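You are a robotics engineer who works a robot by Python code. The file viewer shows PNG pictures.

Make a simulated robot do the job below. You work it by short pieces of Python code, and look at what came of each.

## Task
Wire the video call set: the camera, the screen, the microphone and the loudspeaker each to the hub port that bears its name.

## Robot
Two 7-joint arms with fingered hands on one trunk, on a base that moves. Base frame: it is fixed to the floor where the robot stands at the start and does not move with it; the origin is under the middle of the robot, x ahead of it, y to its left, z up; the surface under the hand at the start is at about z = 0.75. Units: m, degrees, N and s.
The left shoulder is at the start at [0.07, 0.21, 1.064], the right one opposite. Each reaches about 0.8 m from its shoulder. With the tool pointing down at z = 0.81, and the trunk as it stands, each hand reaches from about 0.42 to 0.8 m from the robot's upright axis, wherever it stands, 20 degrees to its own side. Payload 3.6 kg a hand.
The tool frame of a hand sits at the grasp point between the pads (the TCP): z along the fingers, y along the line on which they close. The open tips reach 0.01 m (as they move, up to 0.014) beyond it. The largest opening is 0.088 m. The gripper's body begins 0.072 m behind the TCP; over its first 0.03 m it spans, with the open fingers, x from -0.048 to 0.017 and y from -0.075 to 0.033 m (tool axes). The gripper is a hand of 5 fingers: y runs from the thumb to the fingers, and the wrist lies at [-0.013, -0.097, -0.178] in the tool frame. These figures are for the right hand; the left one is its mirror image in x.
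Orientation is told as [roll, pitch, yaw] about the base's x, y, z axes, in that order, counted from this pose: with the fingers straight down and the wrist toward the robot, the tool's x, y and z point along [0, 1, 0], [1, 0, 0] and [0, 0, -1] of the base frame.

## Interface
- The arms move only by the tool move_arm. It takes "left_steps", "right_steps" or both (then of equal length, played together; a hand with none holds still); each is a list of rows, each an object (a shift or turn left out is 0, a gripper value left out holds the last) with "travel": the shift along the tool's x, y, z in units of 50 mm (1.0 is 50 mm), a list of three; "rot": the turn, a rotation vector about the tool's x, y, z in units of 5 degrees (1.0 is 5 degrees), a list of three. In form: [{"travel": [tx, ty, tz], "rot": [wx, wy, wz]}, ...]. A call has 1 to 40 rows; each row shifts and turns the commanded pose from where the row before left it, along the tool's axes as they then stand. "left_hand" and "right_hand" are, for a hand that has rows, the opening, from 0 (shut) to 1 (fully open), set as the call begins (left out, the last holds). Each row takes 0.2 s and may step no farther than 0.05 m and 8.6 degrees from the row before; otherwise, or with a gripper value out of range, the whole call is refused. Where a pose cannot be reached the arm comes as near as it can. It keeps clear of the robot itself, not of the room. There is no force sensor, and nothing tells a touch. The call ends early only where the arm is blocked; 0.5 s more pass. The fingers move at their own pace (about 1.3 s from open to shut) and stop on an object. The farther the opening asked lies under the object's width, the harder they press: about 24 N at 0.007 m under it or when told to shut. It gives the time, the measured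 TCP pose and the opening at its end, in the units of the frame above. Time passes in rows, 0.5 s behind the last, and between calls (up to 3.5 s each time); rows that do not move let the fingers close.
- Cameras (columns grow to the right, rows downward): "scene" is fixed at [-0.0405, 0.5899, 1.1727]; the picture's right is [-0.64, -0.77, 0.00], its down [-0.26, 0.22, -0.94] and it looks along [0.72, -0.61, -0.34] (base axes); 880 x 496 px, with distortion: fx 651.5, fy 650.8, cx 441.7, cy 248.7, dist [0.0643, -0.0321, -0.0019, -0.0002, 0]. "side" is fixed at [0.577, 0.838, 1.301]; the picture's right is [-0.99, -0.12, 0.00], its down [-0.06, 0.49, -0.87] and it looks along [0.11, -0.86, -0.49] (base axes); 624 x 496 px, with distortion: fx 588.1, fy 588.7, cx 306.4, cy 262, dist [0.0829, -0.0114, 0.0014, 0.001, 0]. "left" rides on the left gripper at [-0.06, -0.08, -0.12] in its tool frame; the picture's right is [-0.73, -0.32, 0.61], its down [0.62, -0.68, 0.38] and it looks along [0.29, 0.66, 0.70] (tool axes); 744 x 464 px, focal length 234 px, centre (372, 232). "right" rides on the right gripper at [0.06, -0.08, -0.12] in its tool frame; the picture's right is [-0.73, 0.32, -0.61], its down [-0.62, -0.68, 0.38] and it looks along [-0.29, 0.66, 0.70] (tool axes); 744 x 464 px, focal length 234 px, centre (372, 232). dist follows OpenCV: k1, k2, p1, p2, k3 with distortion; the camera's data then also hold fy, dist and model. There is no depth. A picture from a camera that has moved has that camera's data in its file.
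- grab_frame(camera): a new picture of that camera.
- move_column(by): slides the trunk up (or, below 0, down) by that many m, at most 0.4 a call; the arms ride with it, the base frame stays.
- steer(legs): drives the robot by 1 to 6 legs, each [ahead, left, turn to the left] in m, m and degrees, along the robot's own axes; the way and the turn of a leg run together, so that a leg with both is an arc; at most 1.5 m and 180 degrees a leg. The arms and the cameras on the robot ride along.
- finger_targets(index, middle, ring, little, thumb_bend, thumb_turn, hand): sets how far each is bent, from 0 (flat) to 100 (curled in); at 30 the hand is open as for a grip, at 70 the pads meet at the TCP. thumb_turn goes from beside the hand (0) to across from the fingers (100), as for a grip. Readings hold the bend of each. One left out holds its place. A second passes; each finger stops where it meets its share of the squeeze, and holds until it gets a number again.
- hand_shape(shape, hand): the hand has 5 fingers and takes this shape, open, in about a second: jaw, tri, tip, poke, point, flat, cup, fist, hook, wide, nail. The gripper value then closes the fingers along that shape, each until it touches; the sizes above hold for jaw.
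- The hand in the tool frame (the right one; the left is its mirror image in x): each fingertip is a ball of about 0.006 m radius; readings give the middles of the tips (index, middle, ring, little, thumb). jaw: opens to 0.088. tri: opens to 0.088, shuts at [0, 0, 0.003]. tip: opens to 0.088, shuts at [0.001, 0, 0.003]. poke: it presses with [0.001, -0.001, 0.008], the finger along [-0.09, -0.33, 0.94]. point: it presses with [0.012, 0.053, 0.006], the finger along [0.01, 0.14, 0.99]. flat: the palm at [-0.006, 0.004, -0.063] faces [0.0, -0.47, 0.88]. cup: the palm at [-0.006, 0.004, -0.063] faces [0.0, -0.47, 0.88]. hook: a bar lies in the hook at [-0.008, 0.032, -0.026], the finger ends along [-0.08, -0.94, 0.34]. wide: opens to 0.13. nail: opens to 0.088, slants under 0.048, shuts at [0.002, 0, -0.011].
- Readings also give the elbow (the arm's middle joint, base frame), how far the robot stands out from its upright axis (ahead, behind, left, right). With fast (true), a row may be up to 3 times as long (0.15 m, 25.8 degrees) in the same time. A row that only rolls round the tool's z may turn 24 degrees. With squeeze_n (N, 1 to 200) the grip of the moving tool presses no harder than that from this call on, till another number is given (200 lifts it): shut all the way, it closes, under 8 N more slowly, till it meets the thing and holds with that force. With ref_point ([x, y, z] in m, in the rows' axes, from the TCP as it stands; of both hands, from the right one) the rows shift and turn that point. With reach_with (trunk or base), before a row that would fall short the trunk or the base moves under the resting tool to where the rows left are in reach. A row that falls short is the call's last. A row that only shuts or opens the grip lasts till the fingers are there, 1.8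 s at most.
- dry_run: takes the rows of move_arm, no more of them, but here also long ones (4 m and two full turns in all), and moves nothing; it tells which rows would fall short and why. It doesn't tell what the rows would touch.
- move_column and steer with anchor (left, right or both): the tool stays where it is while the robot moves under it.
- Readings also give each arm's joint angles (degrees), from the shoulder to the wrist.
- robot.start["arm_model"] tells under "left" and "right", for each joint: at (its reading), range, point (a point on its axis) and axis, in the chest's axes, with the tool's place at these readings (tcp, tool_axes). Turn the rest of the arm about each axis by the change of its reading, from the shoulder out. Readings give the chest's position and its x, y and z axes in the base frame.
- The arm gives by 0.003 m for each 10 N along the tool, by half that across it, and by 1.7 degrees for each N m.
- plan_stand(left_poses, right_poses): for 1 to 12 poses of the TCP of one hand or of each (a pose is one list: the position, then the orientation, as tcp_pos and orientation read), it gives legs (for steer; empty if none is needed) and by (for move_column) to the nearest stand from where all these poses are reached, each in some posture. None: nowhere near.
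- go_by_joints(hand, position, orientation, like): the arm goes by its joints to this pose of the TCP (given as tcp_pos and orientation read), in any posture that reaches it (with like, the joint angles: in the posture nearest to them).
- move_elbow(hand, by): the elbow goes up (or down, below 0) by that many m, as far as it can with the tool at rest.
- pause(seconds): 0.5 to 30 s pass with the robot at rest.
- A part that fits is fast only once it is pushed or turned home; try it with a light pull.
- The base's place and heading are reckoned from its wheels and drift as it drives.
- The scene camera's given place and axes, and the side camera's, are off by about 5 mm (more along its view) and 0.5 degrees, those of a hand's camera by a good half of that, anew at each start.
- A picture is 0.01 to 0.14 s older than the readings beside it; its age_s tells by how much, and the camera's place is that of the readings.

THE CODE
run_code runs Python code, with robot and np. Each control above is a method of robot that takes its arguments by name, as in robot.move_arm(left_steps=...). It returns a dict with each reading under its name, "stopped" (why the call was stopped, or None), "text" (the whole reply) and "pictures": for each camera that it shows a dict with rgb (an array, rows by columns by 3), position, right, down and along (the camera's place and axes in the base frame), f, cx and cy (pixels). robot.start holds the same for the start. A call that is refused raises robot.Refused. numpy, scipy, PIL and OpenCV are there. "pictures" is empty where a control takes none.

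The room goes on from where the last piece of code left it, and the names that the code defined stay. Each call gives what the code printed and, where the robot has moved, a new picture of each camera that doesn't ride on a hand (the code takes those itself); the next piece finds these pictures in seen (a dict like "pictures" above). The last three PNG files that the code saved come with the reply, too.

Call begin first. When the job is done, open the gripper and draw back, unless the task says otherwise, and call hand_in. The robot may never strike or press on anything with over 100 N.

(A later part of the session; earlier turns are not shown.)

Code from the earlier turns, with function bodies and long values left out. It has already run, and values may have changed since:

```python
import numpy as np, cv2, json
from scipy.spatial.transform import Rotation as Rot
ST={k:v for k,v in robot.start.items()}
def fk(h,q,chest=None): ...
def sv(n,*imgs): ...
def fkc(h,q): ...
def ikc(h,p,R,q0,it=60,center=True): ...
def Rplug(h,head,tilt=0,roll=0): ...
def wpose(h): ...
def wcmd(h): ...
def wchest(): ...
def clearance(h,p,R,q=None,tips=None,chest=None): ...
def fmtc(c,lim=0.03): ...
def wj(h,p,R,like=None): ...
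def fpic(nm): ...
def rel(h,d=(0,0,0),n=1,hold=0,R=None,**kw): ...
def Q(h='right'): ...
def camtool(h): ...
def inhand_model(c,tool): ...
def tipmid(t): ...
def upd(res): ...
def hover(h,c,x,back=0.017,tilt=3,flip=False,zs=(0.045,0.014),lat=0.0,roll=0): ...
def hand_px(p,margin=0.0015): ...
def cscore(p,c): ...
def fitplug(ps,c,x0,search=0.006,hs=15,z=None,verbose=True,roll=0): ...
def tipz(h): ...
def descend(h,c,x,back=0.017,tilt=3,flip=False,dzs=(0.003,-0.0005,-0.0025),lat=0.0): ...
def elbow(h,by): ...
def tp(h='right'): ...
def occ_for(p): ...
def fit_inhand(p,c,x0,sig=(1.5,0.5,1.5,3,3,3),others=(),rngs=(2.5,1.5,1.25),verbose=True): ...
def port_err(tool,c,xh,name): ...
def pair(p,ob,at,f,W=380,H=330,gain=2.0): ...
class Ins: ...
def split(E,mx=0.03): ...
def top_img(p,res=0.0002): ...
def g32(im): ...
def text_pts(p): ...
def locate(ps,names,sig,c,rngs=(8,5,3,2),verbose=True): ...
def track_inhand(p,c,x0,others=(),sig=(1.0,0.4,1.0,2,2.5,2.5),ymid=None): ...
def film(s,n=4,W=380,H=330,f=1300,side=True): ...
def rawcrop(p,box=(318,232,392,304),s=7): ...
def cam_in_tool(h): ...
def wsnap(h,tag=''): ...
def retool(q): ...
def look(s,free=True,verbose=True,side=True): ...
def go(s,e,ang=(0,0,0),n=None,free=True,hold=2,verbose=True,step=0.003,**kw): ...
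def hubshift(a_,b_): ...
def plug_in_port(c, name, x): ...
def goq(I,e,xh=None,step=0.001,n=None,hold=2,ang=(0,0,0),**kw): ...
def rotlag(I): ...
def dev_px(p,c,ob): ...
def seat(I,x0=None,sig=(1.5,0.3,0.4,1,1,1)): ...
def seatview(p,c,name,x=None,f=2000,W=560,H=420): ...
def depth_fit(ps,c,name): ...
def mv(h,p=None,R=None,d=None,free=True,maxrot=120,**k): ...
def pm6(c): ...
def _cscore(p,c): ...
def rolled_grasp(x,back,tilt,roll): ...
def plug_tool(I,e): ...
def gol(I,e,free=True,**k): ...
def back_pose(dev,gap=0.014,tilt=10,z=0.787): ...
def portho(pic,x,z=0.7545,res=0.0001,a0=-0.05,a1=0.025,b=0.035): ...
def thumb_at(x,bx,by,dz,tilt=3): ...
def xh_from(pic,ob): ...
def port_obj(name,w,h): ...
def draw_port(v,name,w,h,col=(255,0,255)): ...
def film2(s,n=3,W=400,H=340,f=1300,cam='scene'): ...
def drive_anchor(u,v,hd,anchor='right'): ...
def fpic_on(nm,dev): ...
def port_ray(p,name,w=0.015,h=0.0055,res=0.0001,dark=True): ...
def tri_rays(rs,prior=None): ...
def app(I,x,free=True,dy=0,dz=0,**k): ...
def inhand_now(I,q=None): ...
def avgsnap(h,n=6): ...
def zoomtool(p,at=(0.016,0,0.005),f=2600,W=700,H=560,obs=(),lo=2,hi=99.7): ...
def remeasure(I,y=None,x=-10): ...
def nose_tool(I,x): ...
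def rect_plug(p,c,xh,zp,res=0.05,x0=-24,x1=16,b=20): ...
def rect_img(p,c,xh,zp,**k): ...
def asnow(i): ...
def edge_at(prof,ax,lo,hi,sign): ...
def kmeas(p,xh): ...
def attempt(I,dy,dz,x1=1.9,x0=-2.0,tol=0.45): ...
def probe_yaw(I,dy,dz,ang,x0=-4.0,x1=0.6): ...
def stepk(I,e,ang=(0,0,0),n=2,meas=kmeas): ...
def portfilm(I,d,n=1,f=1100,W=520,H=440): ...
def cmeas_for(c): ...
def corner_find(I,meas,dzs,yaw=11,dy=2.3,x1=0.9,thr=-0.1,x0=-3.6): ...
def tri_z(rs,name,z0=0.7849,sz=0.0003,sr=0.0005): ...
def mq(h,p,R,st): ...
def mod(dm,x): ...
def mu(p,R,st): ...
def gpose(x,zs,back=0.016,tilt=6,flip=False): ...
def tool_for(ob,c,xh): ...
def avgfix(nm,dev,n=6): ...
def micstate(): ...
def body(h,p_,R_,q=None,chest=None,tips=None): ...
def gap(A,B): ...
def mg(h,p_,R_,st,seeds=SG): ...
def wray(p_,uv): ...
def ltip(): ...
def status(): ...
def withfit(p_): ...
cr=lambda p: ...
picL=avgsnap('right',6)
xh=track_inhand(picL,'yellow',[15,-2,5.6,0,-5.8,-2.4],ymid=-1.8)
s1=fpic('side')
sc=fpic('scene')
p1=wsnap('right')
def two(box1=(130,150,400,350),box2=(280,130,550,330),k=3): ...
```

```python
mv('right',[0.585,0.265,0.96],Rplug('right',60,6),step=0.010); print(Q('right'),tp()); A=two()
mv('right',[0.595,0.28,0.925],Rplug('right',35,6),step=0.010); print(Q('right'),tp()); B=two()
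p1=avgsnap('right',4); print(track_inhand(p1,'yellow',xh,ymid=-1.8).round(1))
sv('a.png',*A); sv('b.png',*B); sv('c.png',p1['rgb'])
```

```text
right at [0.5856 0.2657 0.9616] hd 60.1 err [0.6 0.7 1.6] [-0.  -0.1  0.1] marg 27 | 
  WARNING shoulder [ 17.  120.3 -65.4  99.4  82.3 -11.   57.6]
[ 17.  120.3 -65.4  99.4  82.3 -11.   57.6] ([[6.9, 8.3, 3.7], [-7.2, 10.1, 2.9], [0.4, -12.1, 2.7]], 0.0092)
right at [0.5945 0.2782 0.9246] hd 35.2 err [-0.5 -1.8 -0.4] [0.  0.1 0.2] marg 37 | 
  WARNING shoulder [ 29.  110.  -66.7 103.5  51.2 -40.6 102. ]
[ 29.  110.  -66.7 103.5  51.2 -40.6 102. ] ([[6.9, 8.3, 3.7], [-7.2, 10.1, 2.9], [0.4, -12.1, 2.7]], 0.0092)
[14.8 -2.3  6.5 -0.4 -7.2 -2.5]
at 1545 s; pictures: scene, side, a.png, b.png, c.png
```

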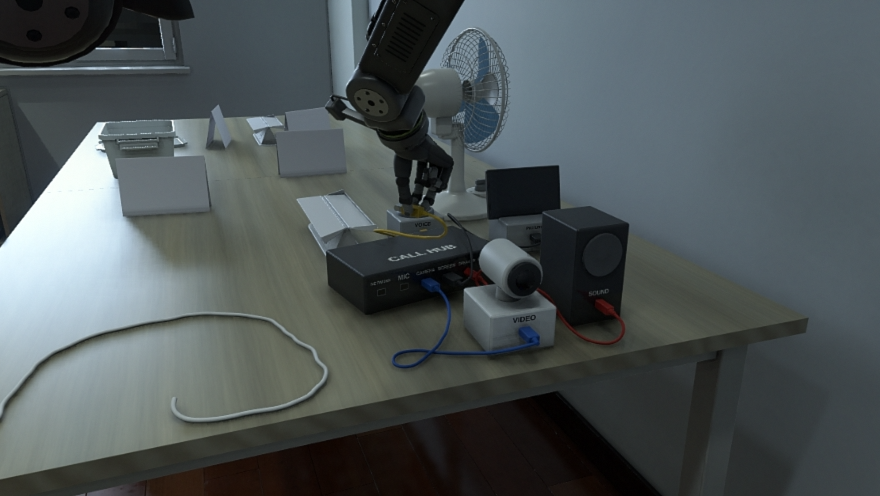

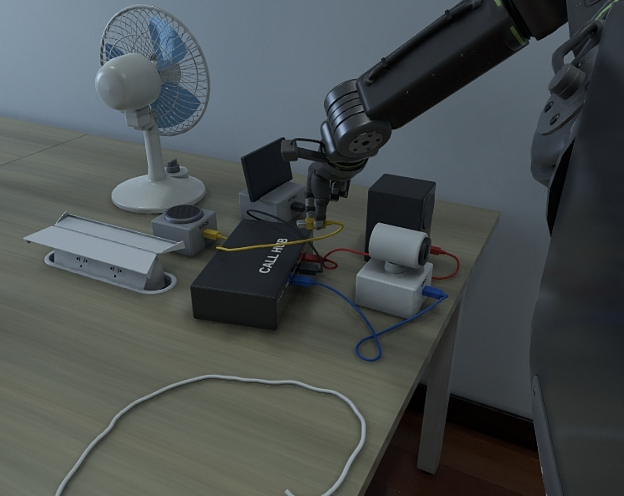

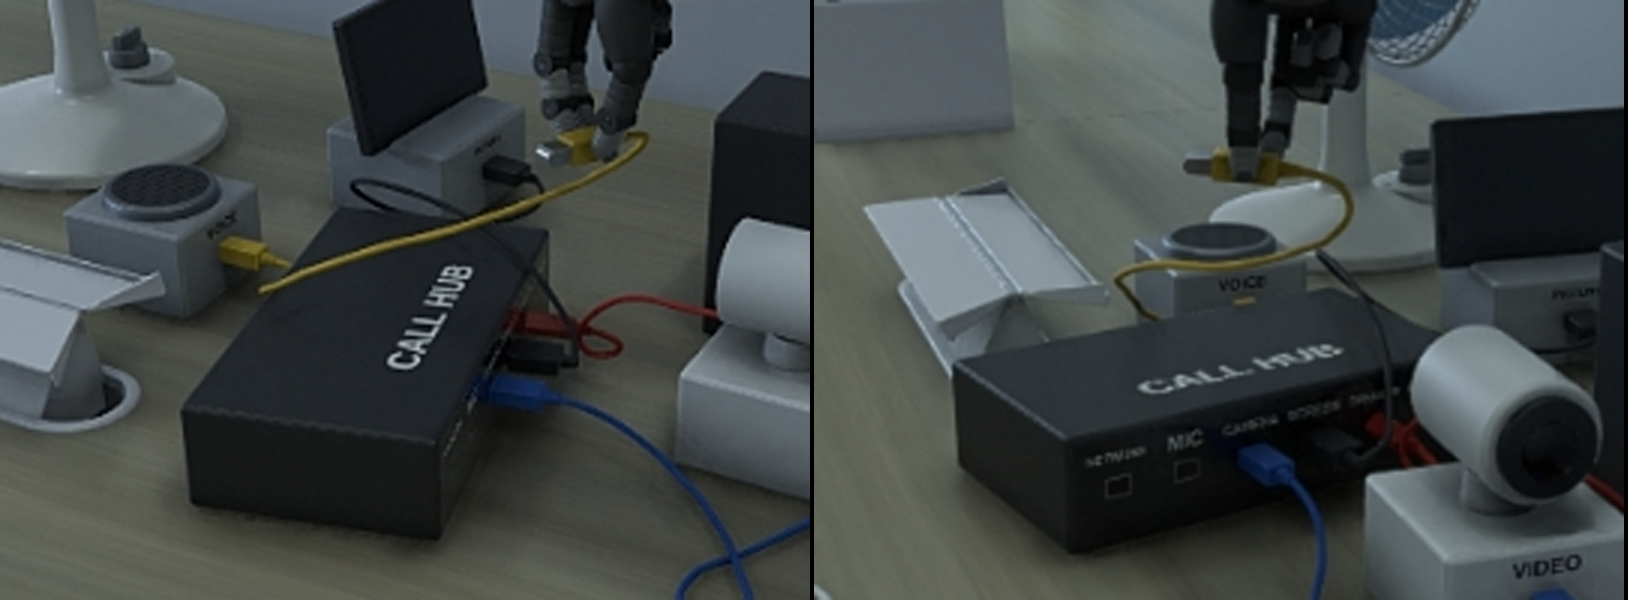

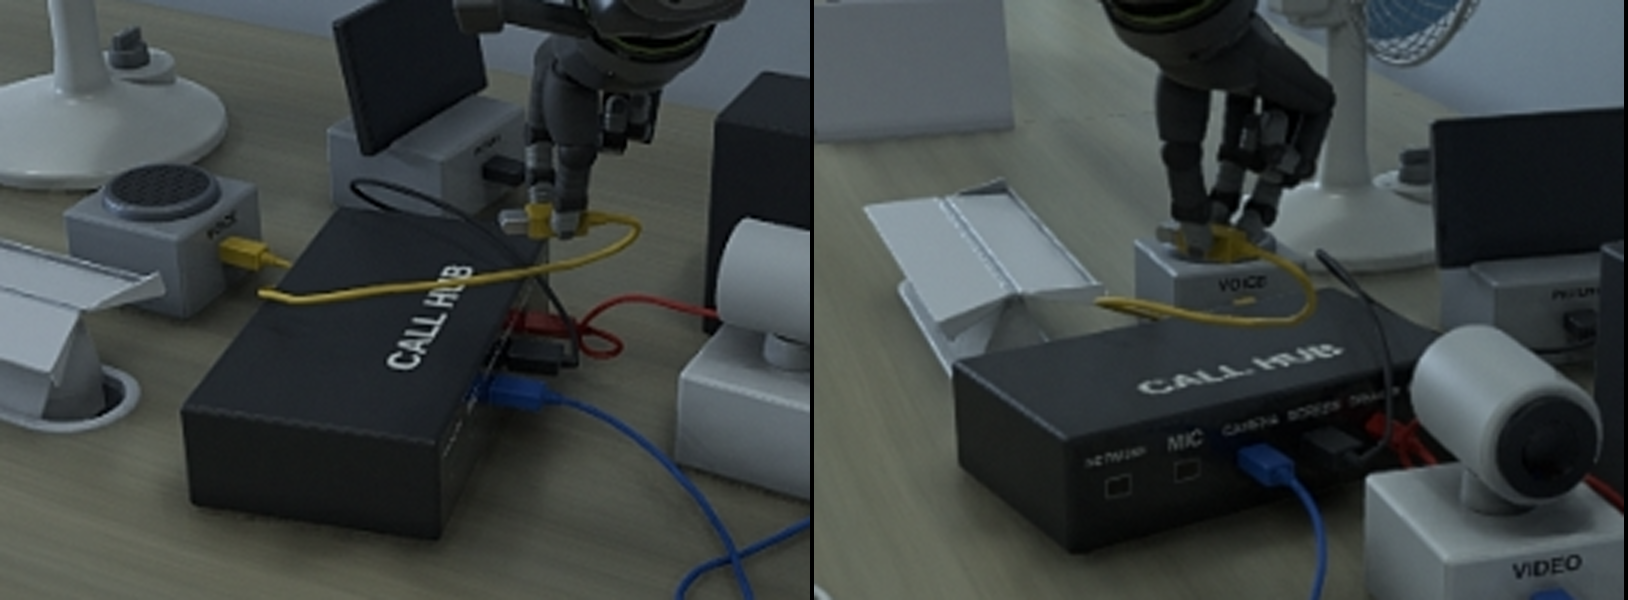

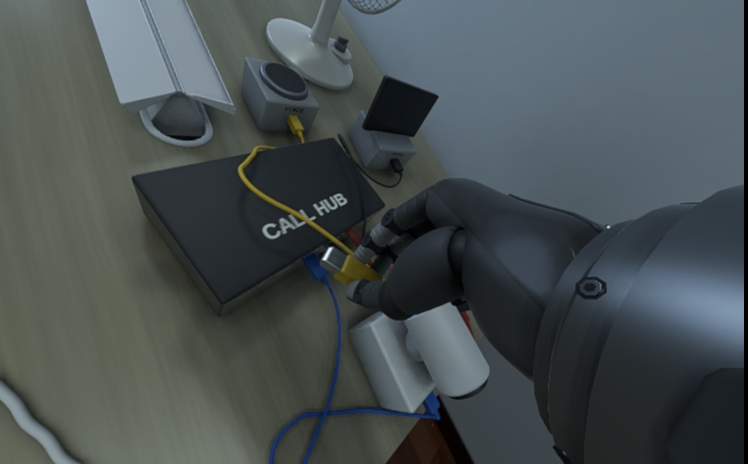

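```python
mv('right',[0.595,0.195,0.925],Rplug('right',40,6),step=0.010); print(Q('right'),tp()); A=two(); p1=wsnap('right')
mv('right',[0.61,0.205,0.88],Rplug('right',40,6),step=0.010); print(Q('right'),tp()); B=two(); p2=wsnap('right')
sv('a.png',*A); sv('b.png',*B); sv('c.png',p1['rgb'],p2['rgb'])
```

```text
right at [0.5961 0.1941 0.9278] hd 39.8 err [ 1.1 -0.9  2.8] [-0.  -0.1 -0.2] marg 38 | 
  WARNING shoulder [ 24.3 109.2 -68.5  84.9  72.2 -23.6  74.9]
[ 24.3 109.2 -68.5  84.9  72.2 -23.6  74.9] ([[8.1, 9.1, 2.2], [-8.2, 11.3, 3.4], [0.4, -12.1, 2.7]], 0.0091)
right at [0.6086 0.2043 0.8784] hd 39.8 err [-1.4 -0.7 -1.6] [-0.  -0.1 -0.2] marg 46 | 
[ 24.5 101.5 -69.6  81.   61.5 -23.7  83.8] ([[8.1, 9.1, 2.2], [-8.2, 11.3, 3.4], [-0.9, -11.8, 2.9]], 0.0091)
at 1548 s; pictures: scene, side, a.png, b.png, c.png
```

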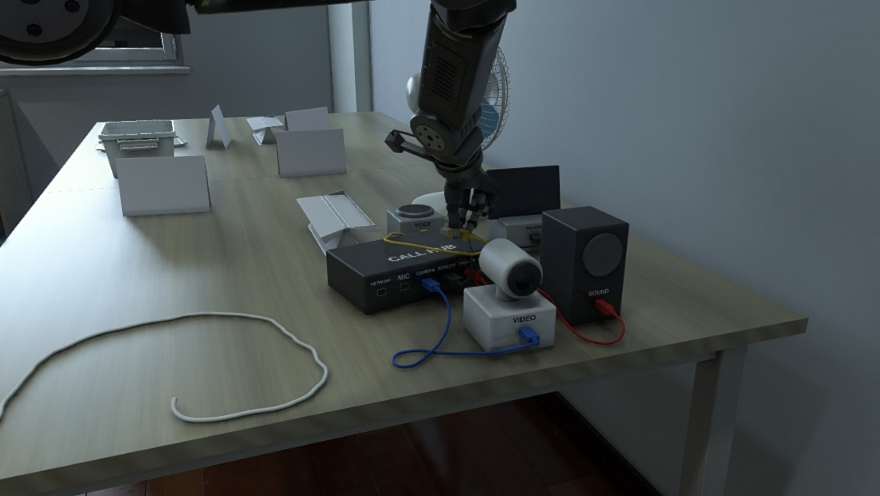

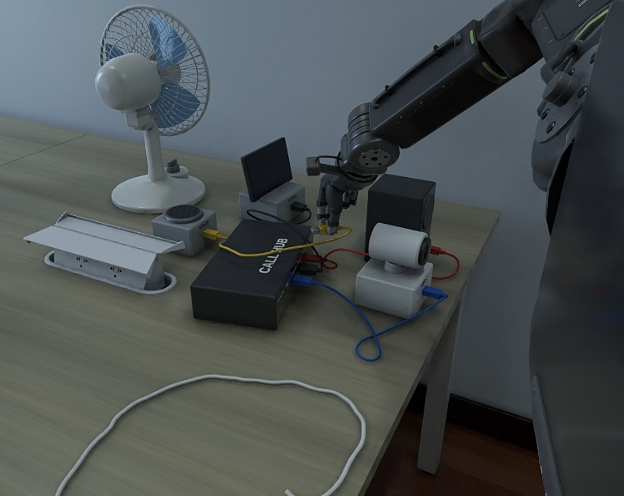

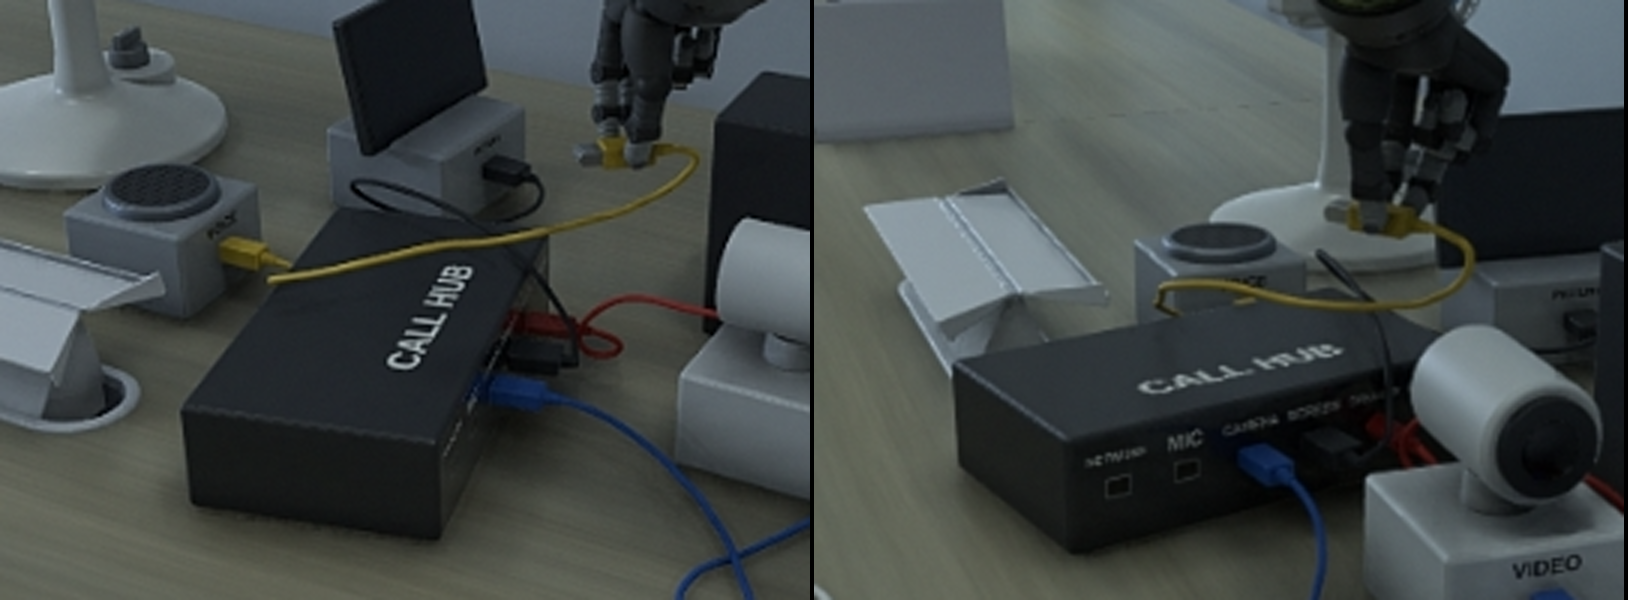

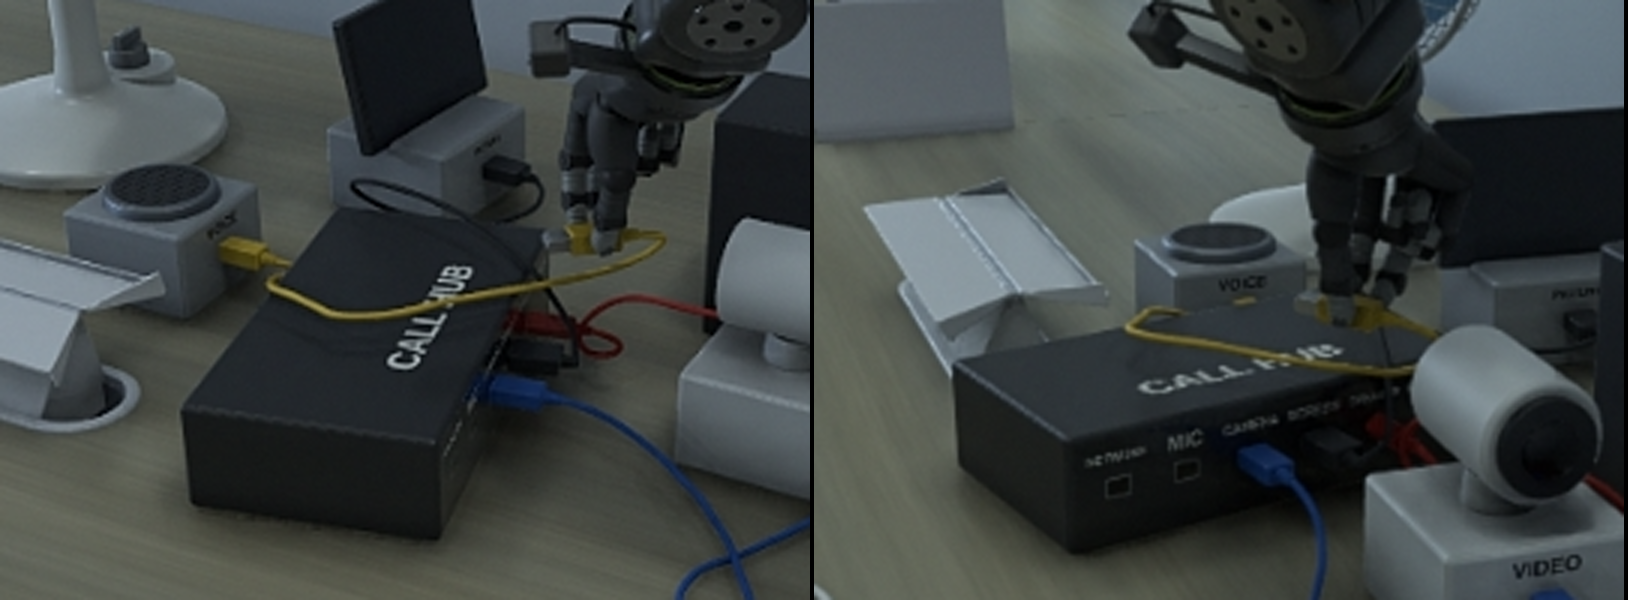

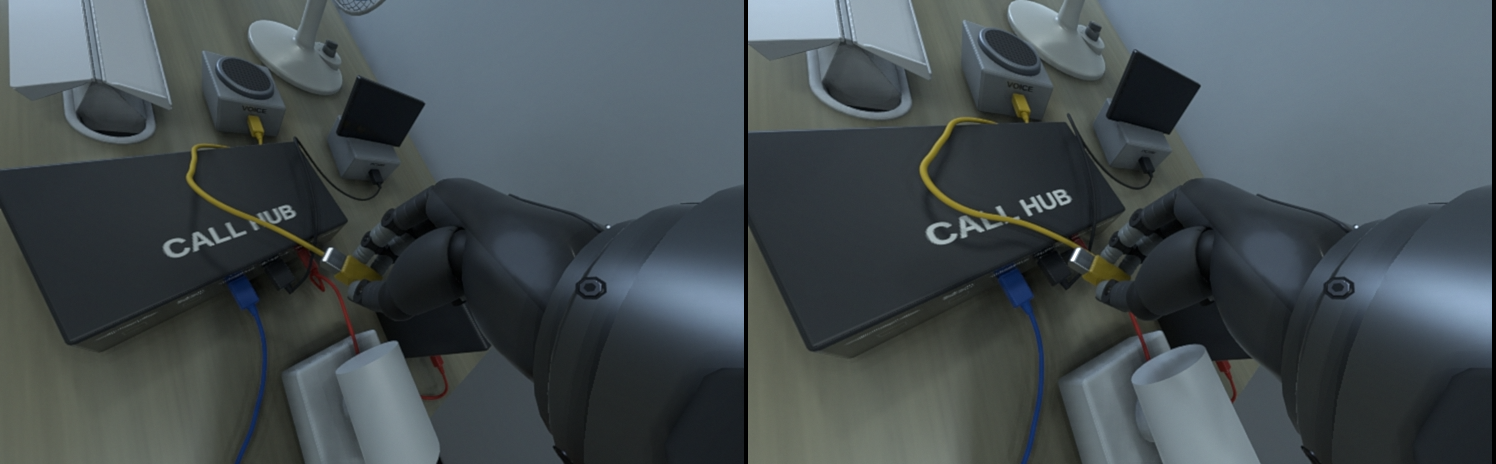

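```python
mv('right',[0.60,0.26,0.885],Rplug('right',70,6),step=0.010); print(Q('right'),tp())
mv('right',[0.59,0.315,0.86],Rplug('right',85,6),step=0.010); print(Q('right'),tp()); A=two(); p1=wsnap('right')
sv('a.png',*A); sv('c.png',p1['rgb'])
```

```text
right at [0.6016 0.2622 0.8849] hd 70.1 err [ 1.6  2.2 -0.1] [0.1 0.1 0.1] marg 41 | 
  WARNING shoulder [ 27.  106.  -74.5  87.5 105.6  -8.7  18.4]
[ 27.  106.  -74.5  87.5 105.6  -8.7  18.4] ([[8.1, 10.0, 3.0], [-8.2, 11.3, 3.4], [0.2, -11.7, 2.3]], 0.0098)
right at [0.5906 0.3146 0.8601] hd 85.2 err [ 0.6 -0.4  0.1] [-0.1  0.2  0.2] marg 43 | 
  WARNING shoulder [ 43.4 104.1 -88.3  92.7 116.   -9.3  -7.4]
[ 43.4 104.1 -88.3  92.7 116.   -9.3  -7.4] ([[6.3, 9.2, 2.9], [-7.7, 10.7, 2.5], [-0.7, -11.9, 1.7]], 0.0098)
at 1553 s; pictures: scene, side, a.png, c.png
```

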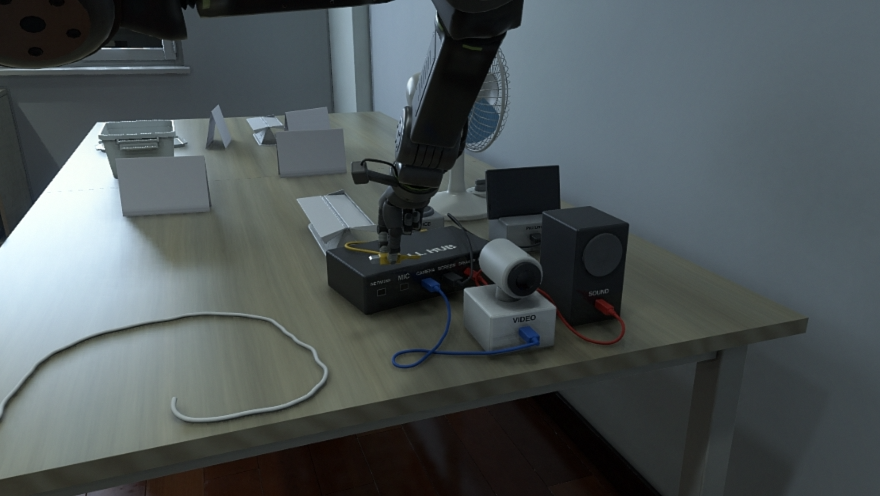

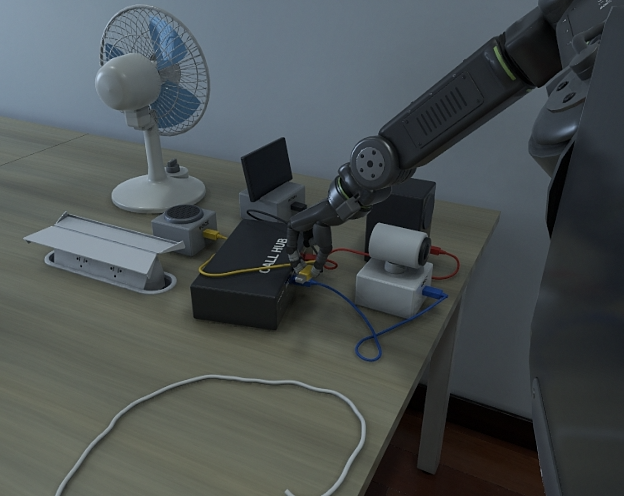

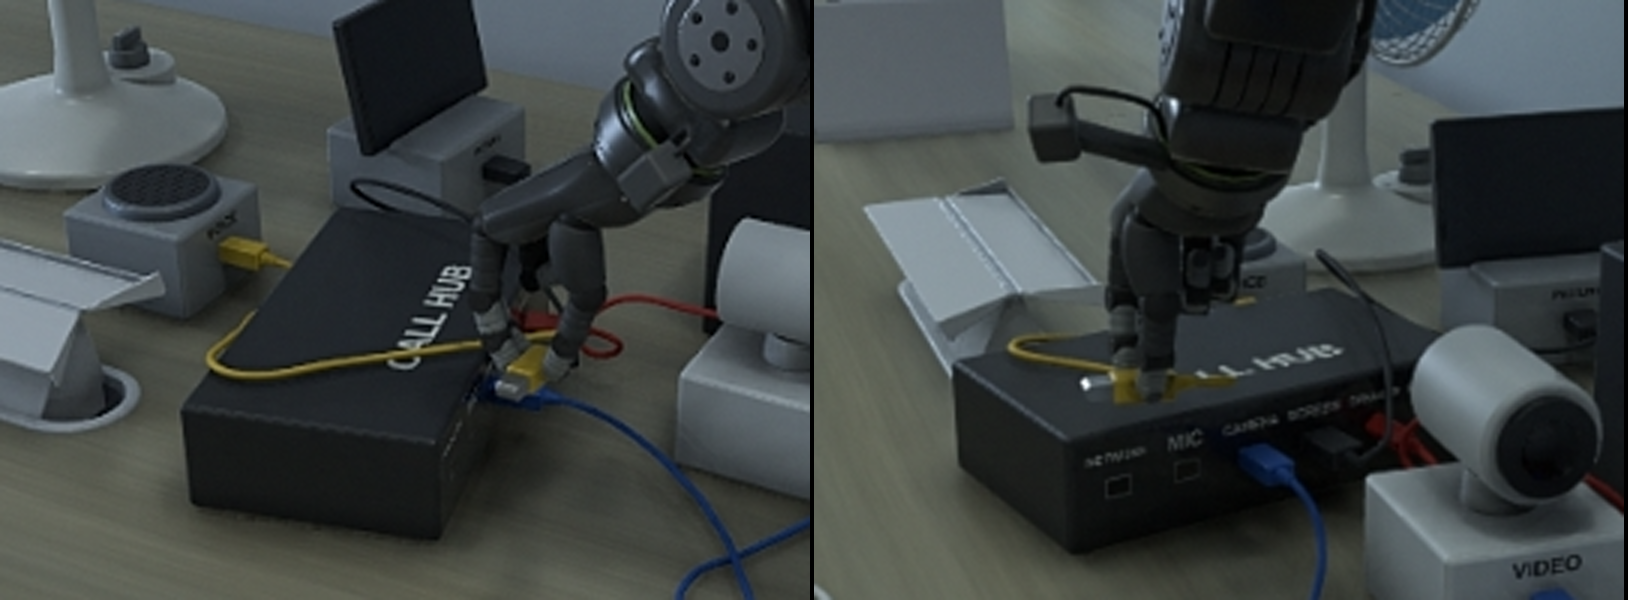

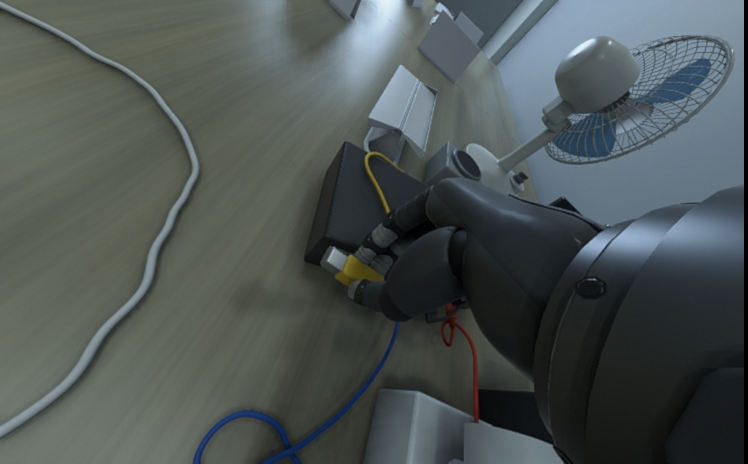

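```python
mv('right',[0.588,0.30,0.825],Rplug('right',65,6),step=0.008); print(Q('right'),tp()); A=two()
mv('right',[0.595,0.285,0.808],Rplug('right',38,6),step=0.008); print(Q('right'),tp()); B=two(); p1=wsnap('right')
sv('a.png',*A); sv('b.png',*B); sv('c.png',p1['rgb'])
```

```text
right at [0.5885 0.3008 0.8261] hd 65.1 err [0.5 0.8 1.1] [ 0.1 -0.3  0.1] marg 22 | 
  WARNING shoulder [-32.1 110.8 -39.9  93.8 141.6  16.8   4.5]
[-32.1 110.8 -39.9  93.8 141.6  16.8   4.5] ([[6.3, 9.2, 2.9], [-8.5, 10.9, 2.8], [-0.7, -11.9, 1.7]], 0.0098)
right at [0.5938 0.2839 0.8077] hd 38.0 err [-1.2 -1.1 -0.3] [ 0.1 -0.1  0. ] marg -1 | 
  WARNING shoulder [-66.4 131.6 -30.4  92.5 164.7  25.1  35.2]
[-66.4 131.6 -30.4  92.5 164.7  25.1  35.2] ([[6.3, 9.2, 2.9], [-8.6, 9.5, 3.5], [-0.7, -11.9, 1.7]], 0.0098)
at 1556 s; pictures: scene, side, a.png, b.png, c.png
```

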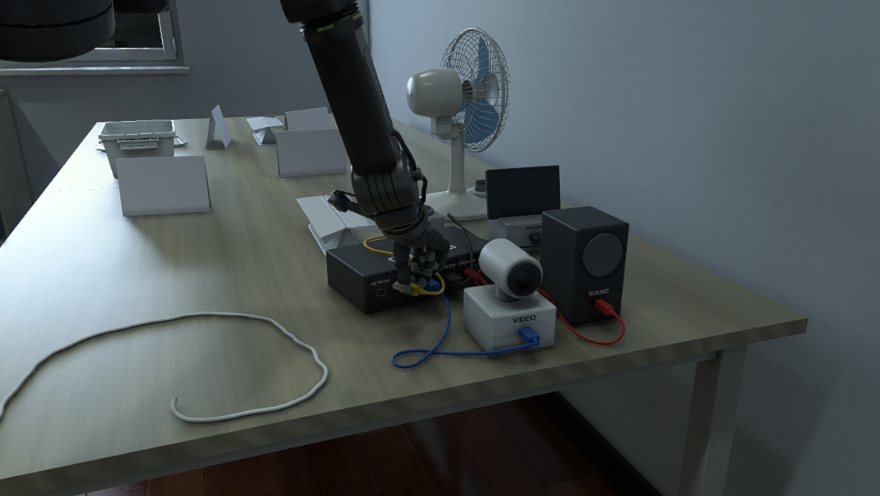

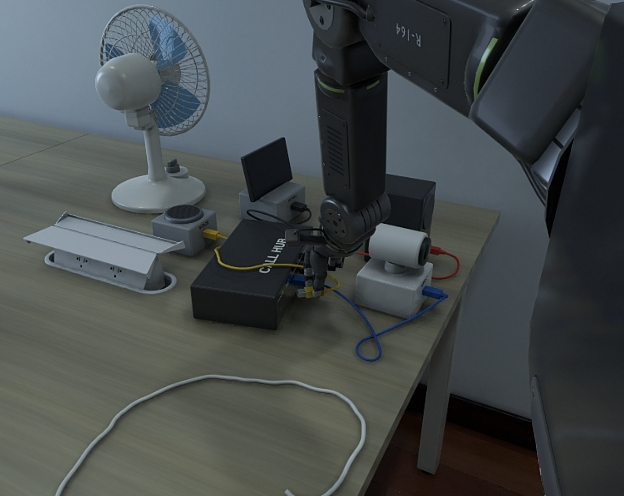

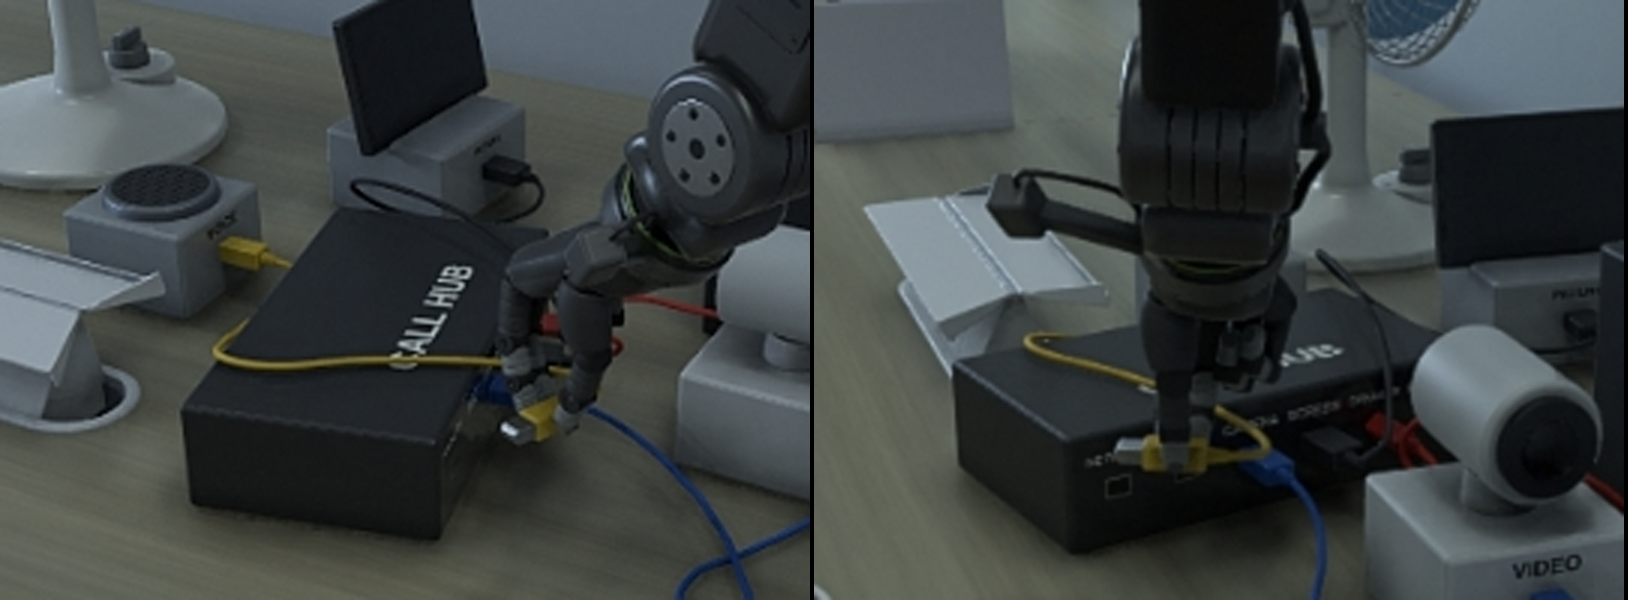

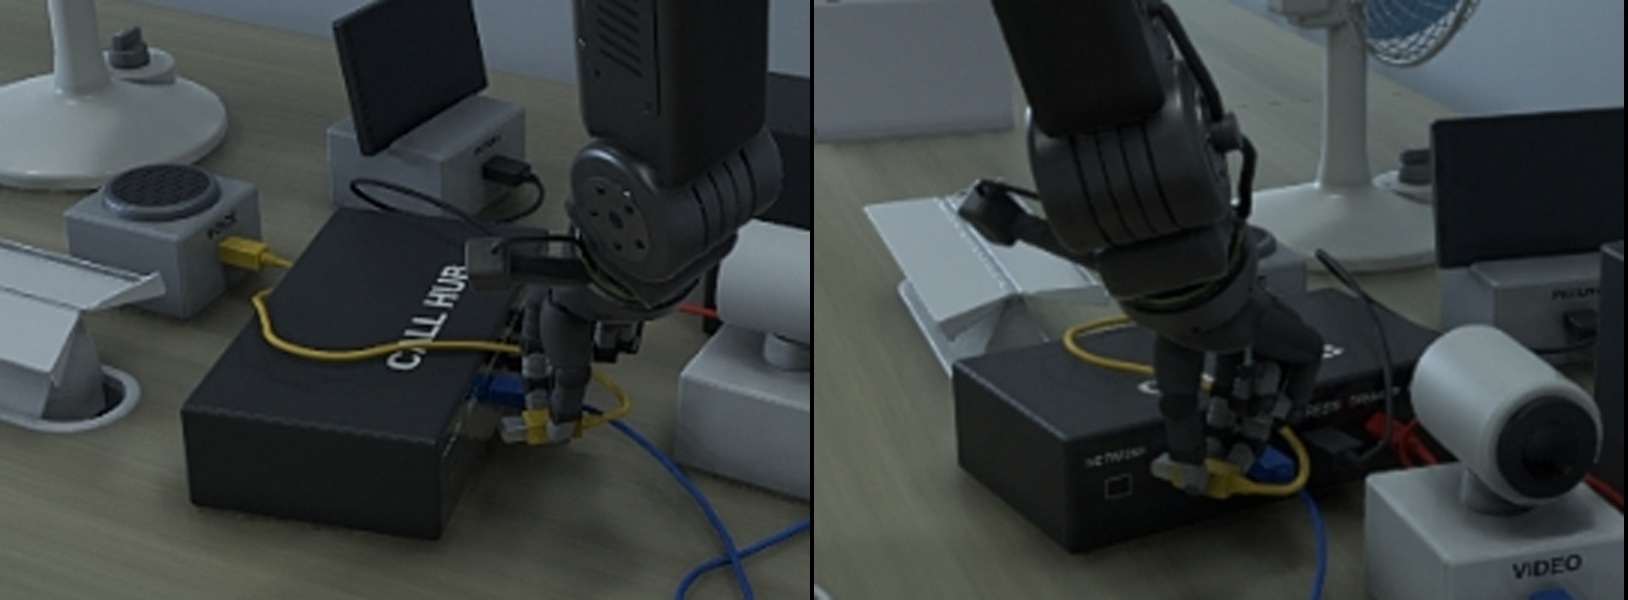

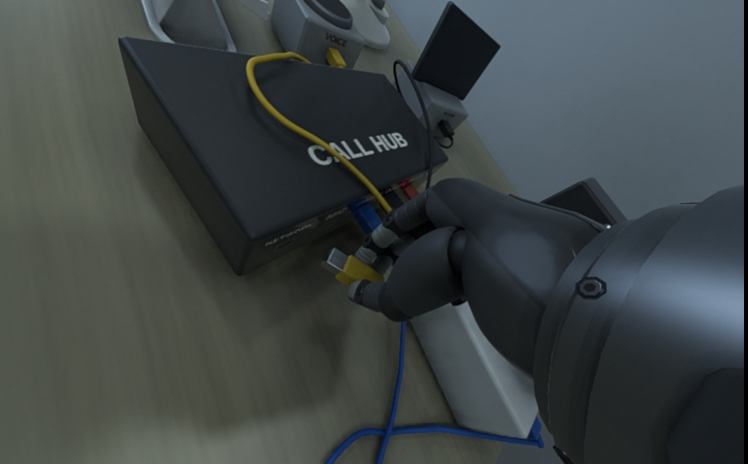

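```python
mv('right',[0.588,0.30,0.825],Rplug('right',62,6),step=0.008,rstep=3); print(Q('right'),tp(),ST['right_elbow'])
mv('right',[0.588,0.31,0.85],Rplug('right',82,6),step=0.008,rstep=3); print(Q('right'),tp(),ST['right_elbow'])
```

```text
right at [0.5872 0.3018 0.8237] hd 62.0 err [-0.8  1.8 -1.3] [-0.1  0.2  0. ] marg 15 | 
  WARNING shoulder [-50.8 122.  -36.   94.7 134.9  26.2  28.5]
[-50.8 122.  -36.   94.7 134.9  26.2  28.5] ([[7.0, 9.7, 2.7], [-8.6, 9.5, 3.5], [-0.7, -11.9, 1.7]], 0.0091) [0.5224, 0.228, 1.2741]
right at [0.5891 0.3096 0.8502] hd 81.8 err [ 1.1 -0.4  0.2] [-0.2 -0.1 -0.2] marg 28 | 
  WARNING shoulder [-37.5 118.7 -43.1  92.5  97.4  24.8  41.9]
[-37.5 118.7 -43.1  92.5  97.4  24.8  41.9] ([[7.0, 9.7, 2.7], [-8.6, 9.5, 3.5], [-0.7, -11.9, 1.7]], 0.0091) [0.4884, 0.223, 1.2868]
at 1560 s; pictures: scene, side
```

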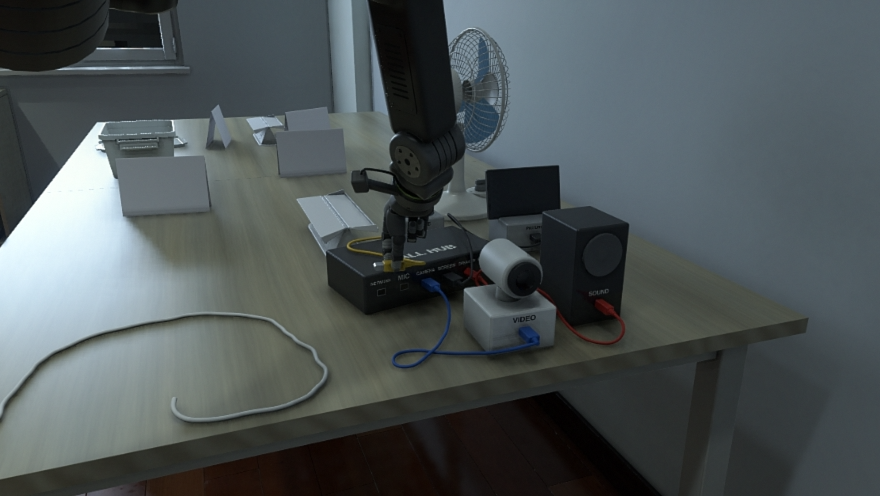

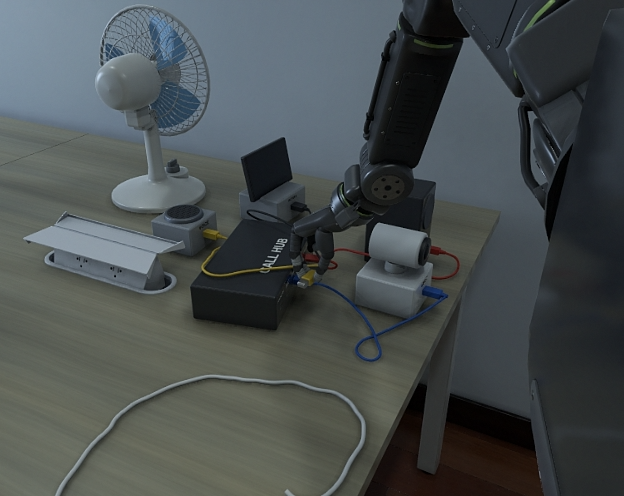

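```python
def selfmotion(h,q0,p=None,R=None,n=60,sgn=1,step=3.0):
    c,Cx=wchest(); q=np.array(q0,float)
    if p is None: pc,Rc=fkc(h,q)[:2]
    else: pc,Rc=Cx.T@(p-c),Cx.T@R; q=ikc(h,pc,Rc,q,center=False)[0]
    out=[];prev=None
    for i in range(n):
        p_,R_,pts,axs=fkc(h,q); J=np.vstack([np.cross(axs,p_-pts).T,0.3*axs.T]); nv=np.linalg.svd(J)[2][-1]
        if prev is None: nv=nv*np.sign(nv[0])*sgn
        elif nv@prev<0: nv=-nv
        prev=nv; out.append((q.copy(),c+Cx@pts[3])); q=ikc(h,pc,Rc,q+nv*step,center=False)[0]
    return out
for q,e in selfmotion('right',Q('right'),n=70)[::4]: print(q.round(0),e.round(3))
```

```text
[-38. 119. -43.  92.  97.  25.  42.] [0.392 0.38  1.288]
[-29. 115. -45.  93.  93.  19.  40.] [0.37  0.366 1.284]
[-20. 111. -49.  93.  89.  14.  40.] [0.351 0.354 1.278]
[-11. 109. -53.  93.  85.  10.  41.] [0.335 0.345 1.271]
[ -3. 107. -57.  93.  79.   7.  44.] [0.324 0.34  1.265]
[  3. 106. -61.  93.  71.   5.  50.] [0.316 0.336 1.26 ]
[  7. 106. -64.  93.  63.   4.  57.] [0.311 0.334 1.257]
[  9. 105. -66.  93.  54.   3.  65.] [0.308 0.333 1.255]
[ 11. 105. -67.  93.  46.   2.  73.] [0.306 0.332 1.253]
[ 13. 105. -68.  93.  37.   2.  81.] [0.304 0.331 1.252]
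[ 14. 105. -69.  93.  29.   2.  89.] [0.303 0.331 1.251]
[ 15. 105. -69.  93.  20.   2.  97.] [0.302 0.33  1.25 ]
[ 16. 105. -70.  93.  12.   2. 106.] [0.301 0.33  1.25 ]
[ 17. 105. -71.  93.   3.   2. 114.] [0.3   0.33  1.249]
[ 18. 104. -71.  93.  -6.   2. 122.] [0.299 0.329 1.248]
[ 19. 104. -72.  93. -14.   2. 131.] [0.299 0.329 1.248]
[ 20. 104. -73.  92. -23.   2. 139.] [0.298 0.329 1.247]
[ 21. 104. -74.  92. -31.   2. 147.] [0.297 0.328 1.246]
at 1560 s; pictures: none, as the robot has not moved
```

```python
p_,R_=wcmd('right'); q0=Q('right')
neg=selfmotion('right',[50,104,-90,93,116,-12,-3],p_,R_,n=25)
for q,e in neg[::3]: print(q.round(0),e.round(3))
def stray(qa,qb):
    D=[];A=[]
    for s in np.linspace(0,1,21):
        f=fk('right',qa+(qb-qa)*s,wchest()); f0=fk('right',qa,wchest()); D.append((f[0]-f0[0])*1000); A.append(np.degrees(Rot.from_matrix(f[1]@f0[1].T).magnitude()))
    D=np.array(D); return D[np.linalg.norm(D,axis=1).argmax()].round(1),round(max(A),1)
pos=selfmotion('right',q0,n=20); neg2=selfmotion('right',neg[0][0],p_,R_,n=25,sgn=-1)
for i in (0,8,12):
    for nm,qq in (('n0',neg[0][0]),('n-6',neg2[6][0]),('n-10',neg2[10][0])): print(pos[i][0].round(0),qq.round(0),stray(pos[i][0],qq))
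print('to pos12',stray(q0,pos[12][0]),'pos8',stray(q0,pos[8][0]))
```

```text
[ 39. 103. -86.  92. 104.  -6.   8.] [0.282 0.323 1.232]
[ 45. 103. -91.  92. 100.  -8.  10.] [0.278 0.322 1.227]
[ 51. 103. -96.  92.  97.  -9.  12.] [0.273 0.321 1.222]
[  58.  103. -101.   92.   95.  -11.   13.] [0.268 0.32  1.216]
[  65.  104. -106.   92.   93.  -13.   14.] [0.263 0.319 1.21 ]
[  72.  104. -111.   92.   91.  -15.   14.] [0.257 0.318 1.204]
[  79.  105. -115.   92.   89.  -17.   14.] [0.251 0.317 1.196]
[  86.  106. -120.   92.   87.  -19.   13.] [0.246 0.317 1.188]
[  93.  107. -124.   92.   85.  -21.   13.] [0.239 0.317 1.178]
[-38. 119. -43.  92.  97.  25.  42.] [ 39. 103. -86.  92. 104.  -6.   8.] (array([-11.6, -46. ,  22.4]), np.float64(7.2))
[-38. 119. -43.  92.  97.  25.  42.] [ 29. 103. -79.  92. 114.  -4.  -0.] (array([ -8.8, -43.1,  18.3]), np.float64(7.3))
[-38. 119. -43.  92.  97.  25.  42.] [ 25. 104. -76.  92. 122.  -3.  -8.] (array([ -7.3, -43.4,  17.2]), np.float64(7.8))
[-20. 111. -49.  93.  89.  14.  40.] [ 39. 103. -86.  92. 104.  -6.   8.] (array([ -5. , -24.6,   9.4]), np.float64(4.1))
[-20. 111. -49.  93.  89.  14.  40.] [ 29. 103. -79.  92. 114.  -4.  -0.] (array([ -2.8, -22.1,   7.4]), np.float64(4.1))
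[-20. 111. -49.  93.  89.  14.  40.] [ 25. 104. -76.  92. 122.  -3.  -8.] (array([ -1.9, -22. ,   6.6]), np.float64(4.3))
[-11. 109. -53.  93.  85.  10.  41.] [ 39. 103. -86.  92. 104.  -6.   8.] (array([ -2.4, -17.6,   6. ]), np.float64(3.2))
[-11. 109. -53.  93.  85.  10.  41.] [ 29. 103. -79.  92. 114.  -4.  -0.] (array([ -0.8, -15.3,   4.4]), np.float64(3.1))
[-11. 109. -53.  93.  85.  10.  41.] [ 25. 104. -76.  92. 122.  -3.  -8.] (array([ -0.2, -15. ,   3.7]), np.float64(3.2))
to pos12 (array([-2.6, -5.4,  3.7]), np.float64(0.5)) pos8 (array([-1.1, -2.7,  1.8]), np.float64(0.3))
at 1560 s; pictures: none, as the robot has not moved
```

```python
elbow('right',-0.02); print(ST['right_elbow'])
qq=np.array([51,103,-96,92,97,-9,12.]); s_=stray(Q('right'),qq); print(s_)
assert Q('right')[0]>-25 and np.linalg.norm(s_[0])<40
wj('right',p_,R_,like=qq); print(Q('right'),tp(),wpose('right')[0])
```

```text
elbow [-11.9 109.1 -52.6  92.5  84.6  10.1  41.3]
[0.4228, 0.2133, 1.2749]
(array([ -6.4, -23.6,   7.1]), np.float64(3.7))
Traceback (most recent call last):
  File "code362", line 4, in <module>
    wj('right',p_,R_,like=qq); print(Q('right'),tp(),wpose('right')[0])
    ~~^^^^^^^^^^^^^^^^^^^^^^^
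  File "code23", line 92, in wj
    jgo(h,w2b(p),OFF['R'].T@R,like)
    ~~~^^^^^^^^^^^^^^^^^^^^^^^^^^^^
  File "code12", line 5, in jgo
    r=upd(robot.go_by_joints(hand=h,position=[float(x) for x in p],orientation=[float(x) for x in o],**kw))
          ~~~~~~~~~~~~~~~~~~^^^^^^^^^^^^^^^^^^^^^^^^^^^^^^^^^^^^^^^^^^^^^^^^^^^^^^^^^^^^^^^^^^^^^^^^^^^^^^
Refused: it found no way there; nothing moved
at 1562 s; pictures: scene, side
```

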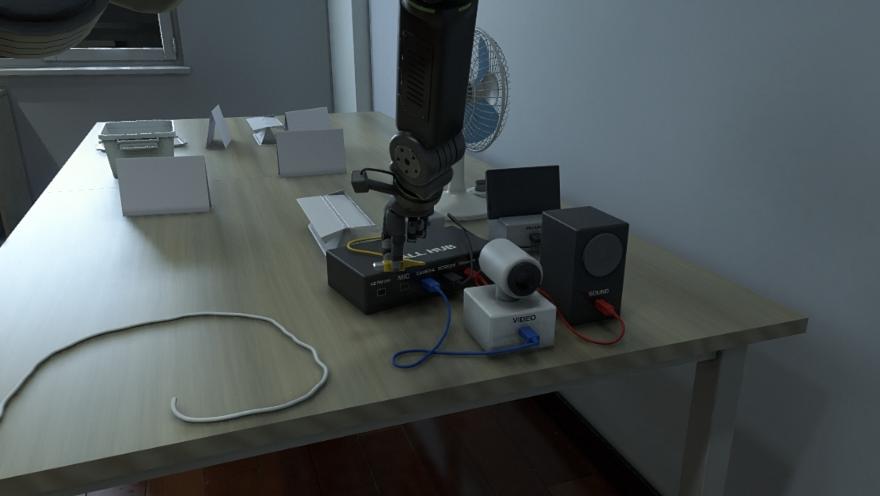

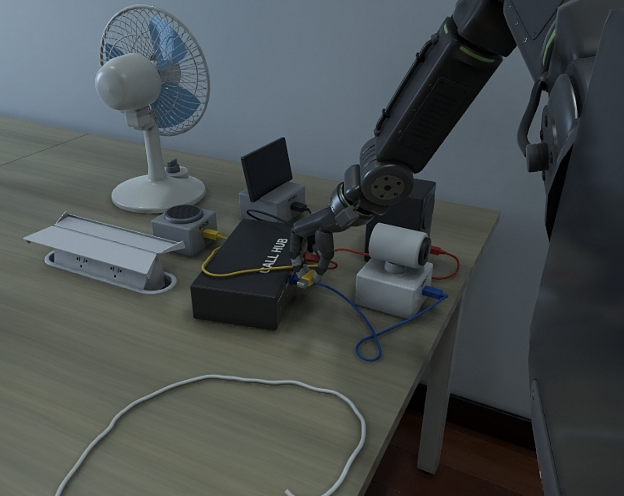

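```python
q0=Q('right'); f0=fk('right',q0,wchest()); p_,R_=wcmd('right')
for d6 in (-10,-18):
    q1=q0.copy(); q1[5]+=d6; f1=fk('right',q1,wchest()); print(d6,((f1[0]-f0[0])*1000).round(1),np.degrees(Rot.from_matrix(f1[1]@f0[1].T).as_rotvec()).round(1))
def sim(q,way,n=12):
    c,Cx=wchest(); pa,Ra=fk('right',q,wchest())[:2]; out=[]
    for pb,Rb in way:
        rv=Rot.from_matrix(Rb@Ra.T).as_rotvec()
        for s in np.linspace(0,1,n)[1:]:
            q=ikc('right',Cx.T@(pa+(pb-pa)*s-c),Cx.T@Rot.from_rotvec(rv*s).as_matrix()@Ra,q,center=False)[0]
        out.append(q.round(0)); pa,Ra=pb,Rb
    return out
q1=q0.copy(); q1[5]-=14; Rt=fk('right',q1,wchest())[1]@f0[1].T@R_
print(sim(q0,[(p_+[0,0,0.01],Rt)]), fmtc(clearance('right',p_+[0,0,0.01],Rt),0.06))
```

```text
-10 [-26.8 -17.9 -13.6] [-4.1  8.6 -3.2]
-18 [-50.2 -31.6 -20.5] [-7.4 15.4 -5.7]
[array([-38., 124., -38.,  93.,  83.,   6.,  61.])] hub-index 48
at 1562 s; pictures: none, as the robot has not moved
```

```python
W1=(np.array([0.588,0.30,0.825]),Rplug('right',65,6)); W2=(np.array([0.595,0.285,0.808]),Rplug('right',38,6)); W3=(np.array([0.60,0.272,0.795]),Rplug('right',15,6))
print('check',sim(np.array([43.4,104.1,-88.3,92.7,116,-9.3,-7.4]),[W1,W2],n=30))
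for k in (4,6,8): print(neg[3*k][0].round(0),sim(neg[3*k][0],[W1,W2,W3],n=30))
pa=np.array([0.615,0.33,0.885]); qa=sim(q0,[(pa,R_)],n=20)[0]; print('qa',qa)
fa=fk('right',qa,wchest()); q1=qa.copy(); q1[5]-=qa[5]+10; f1=fk('right',q1,wchest()); print(f1[0],sim(qa,[f1[:2]],n=20),fmtc(clearance('right',f1[0],f1[1]),0.06))
```

```text
check [array([-34., 112., -38.,  93., 141.,  17.,   6.]), array([-59., 124., -27.,  93., 179.,  23.,  11.])]
[  65.  104. -106.   92.   93.  -13.   14.] [array([  78.,  102., -120.,   94.,   44.,  -19.,   73.]), array([  86.,   96., -129.,   93.,   33.,  -38.,  108.]), array([  85.,   88., -131.,   87.,   42.,  -51.,  126.])]
[  79.  105. -115.   92.   89.  -17.   14.] [array([  90.,  104., -128.,   94.,   47.,  -22.,   66.]), array([ 100.,   98., -140.,   93.,   34.,  -40.,  104.]), array([  99.,   87., -145.,   87.,   42.,  -50.,  127.])]
[  93.  107. -124.   92.   85.  -21.   13.] [array([ 103.,  107., -136.,   94.,   50.,  -25.,   58.]), array([ 118.,  103., -152.,   93.,   34.,  -43.,   97.]), array([ 117.,   83., -168.,   87.,   44.,  -47.,  131.])]
qa [-15. 114. -45.  95.  82.   6.  48.]
[0.5763 0.2972 0.8673] [array([-16., 114., -45.,  95.,  82.,  -9.,  48.])]
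at 1562 s; pictures: none, as the robot has not moved
```

```python
mv('right',pa,R_,step=0.008); qa=Q('right'); print(qa)
pc_,Rc_=wcmd('right'); fa=fk('right',qa,wchest()); q1=qa.copy(); q1[5]=-9; f1=fk('right',q1,wchest())
pb=pc_+f1[0]-fa[0]; Rb=f1[1]@fa[1].T@Rc_; print(pb,sim(qa,[f1[:2]],n=20))
mv('right',pb,Rb,step=0.006,rstep=2); print(Q('right'),tp(),ST['right_elbow'])
```

```text
right at [0.6157 0.3292 0.8837] hd 81.8 err [ 0.7 -0.8 -1.3] [-0.1 -0.  -0.1] marg 33 | 
  WARNING shoulder [-13.7 114.  -46.8  95.3  81.9   6.4  48. ]
[-13.7 114.  -46.8  95.3  81.9   6.4  48. ]
[0.576  0.2973 0.8673] [array([-14., 114., -47.,  95.,  82.,  -9.,  48.])]
right at [0.5753 0.2961 0.8662] hd 76.0 err [-0.7 -1.2 -1.1] [0.2 0.1 0.1] marg 34 | 
  WARNING shoulder [-10.7 112.5 -47.8  94.8  83.5 -10.7  44.6]
[-10.7 112.5 -47.8  94.8  83.5 -10.7  44.6] ([[7.0, 9.7, 2.7], [-8.6, 9.5, 3.5], [-0.2, -12.0, 2.2]], 0.0091) [0.4311, 0.2178, 1.2936]
at 1566 s; pictures: scene, side
```

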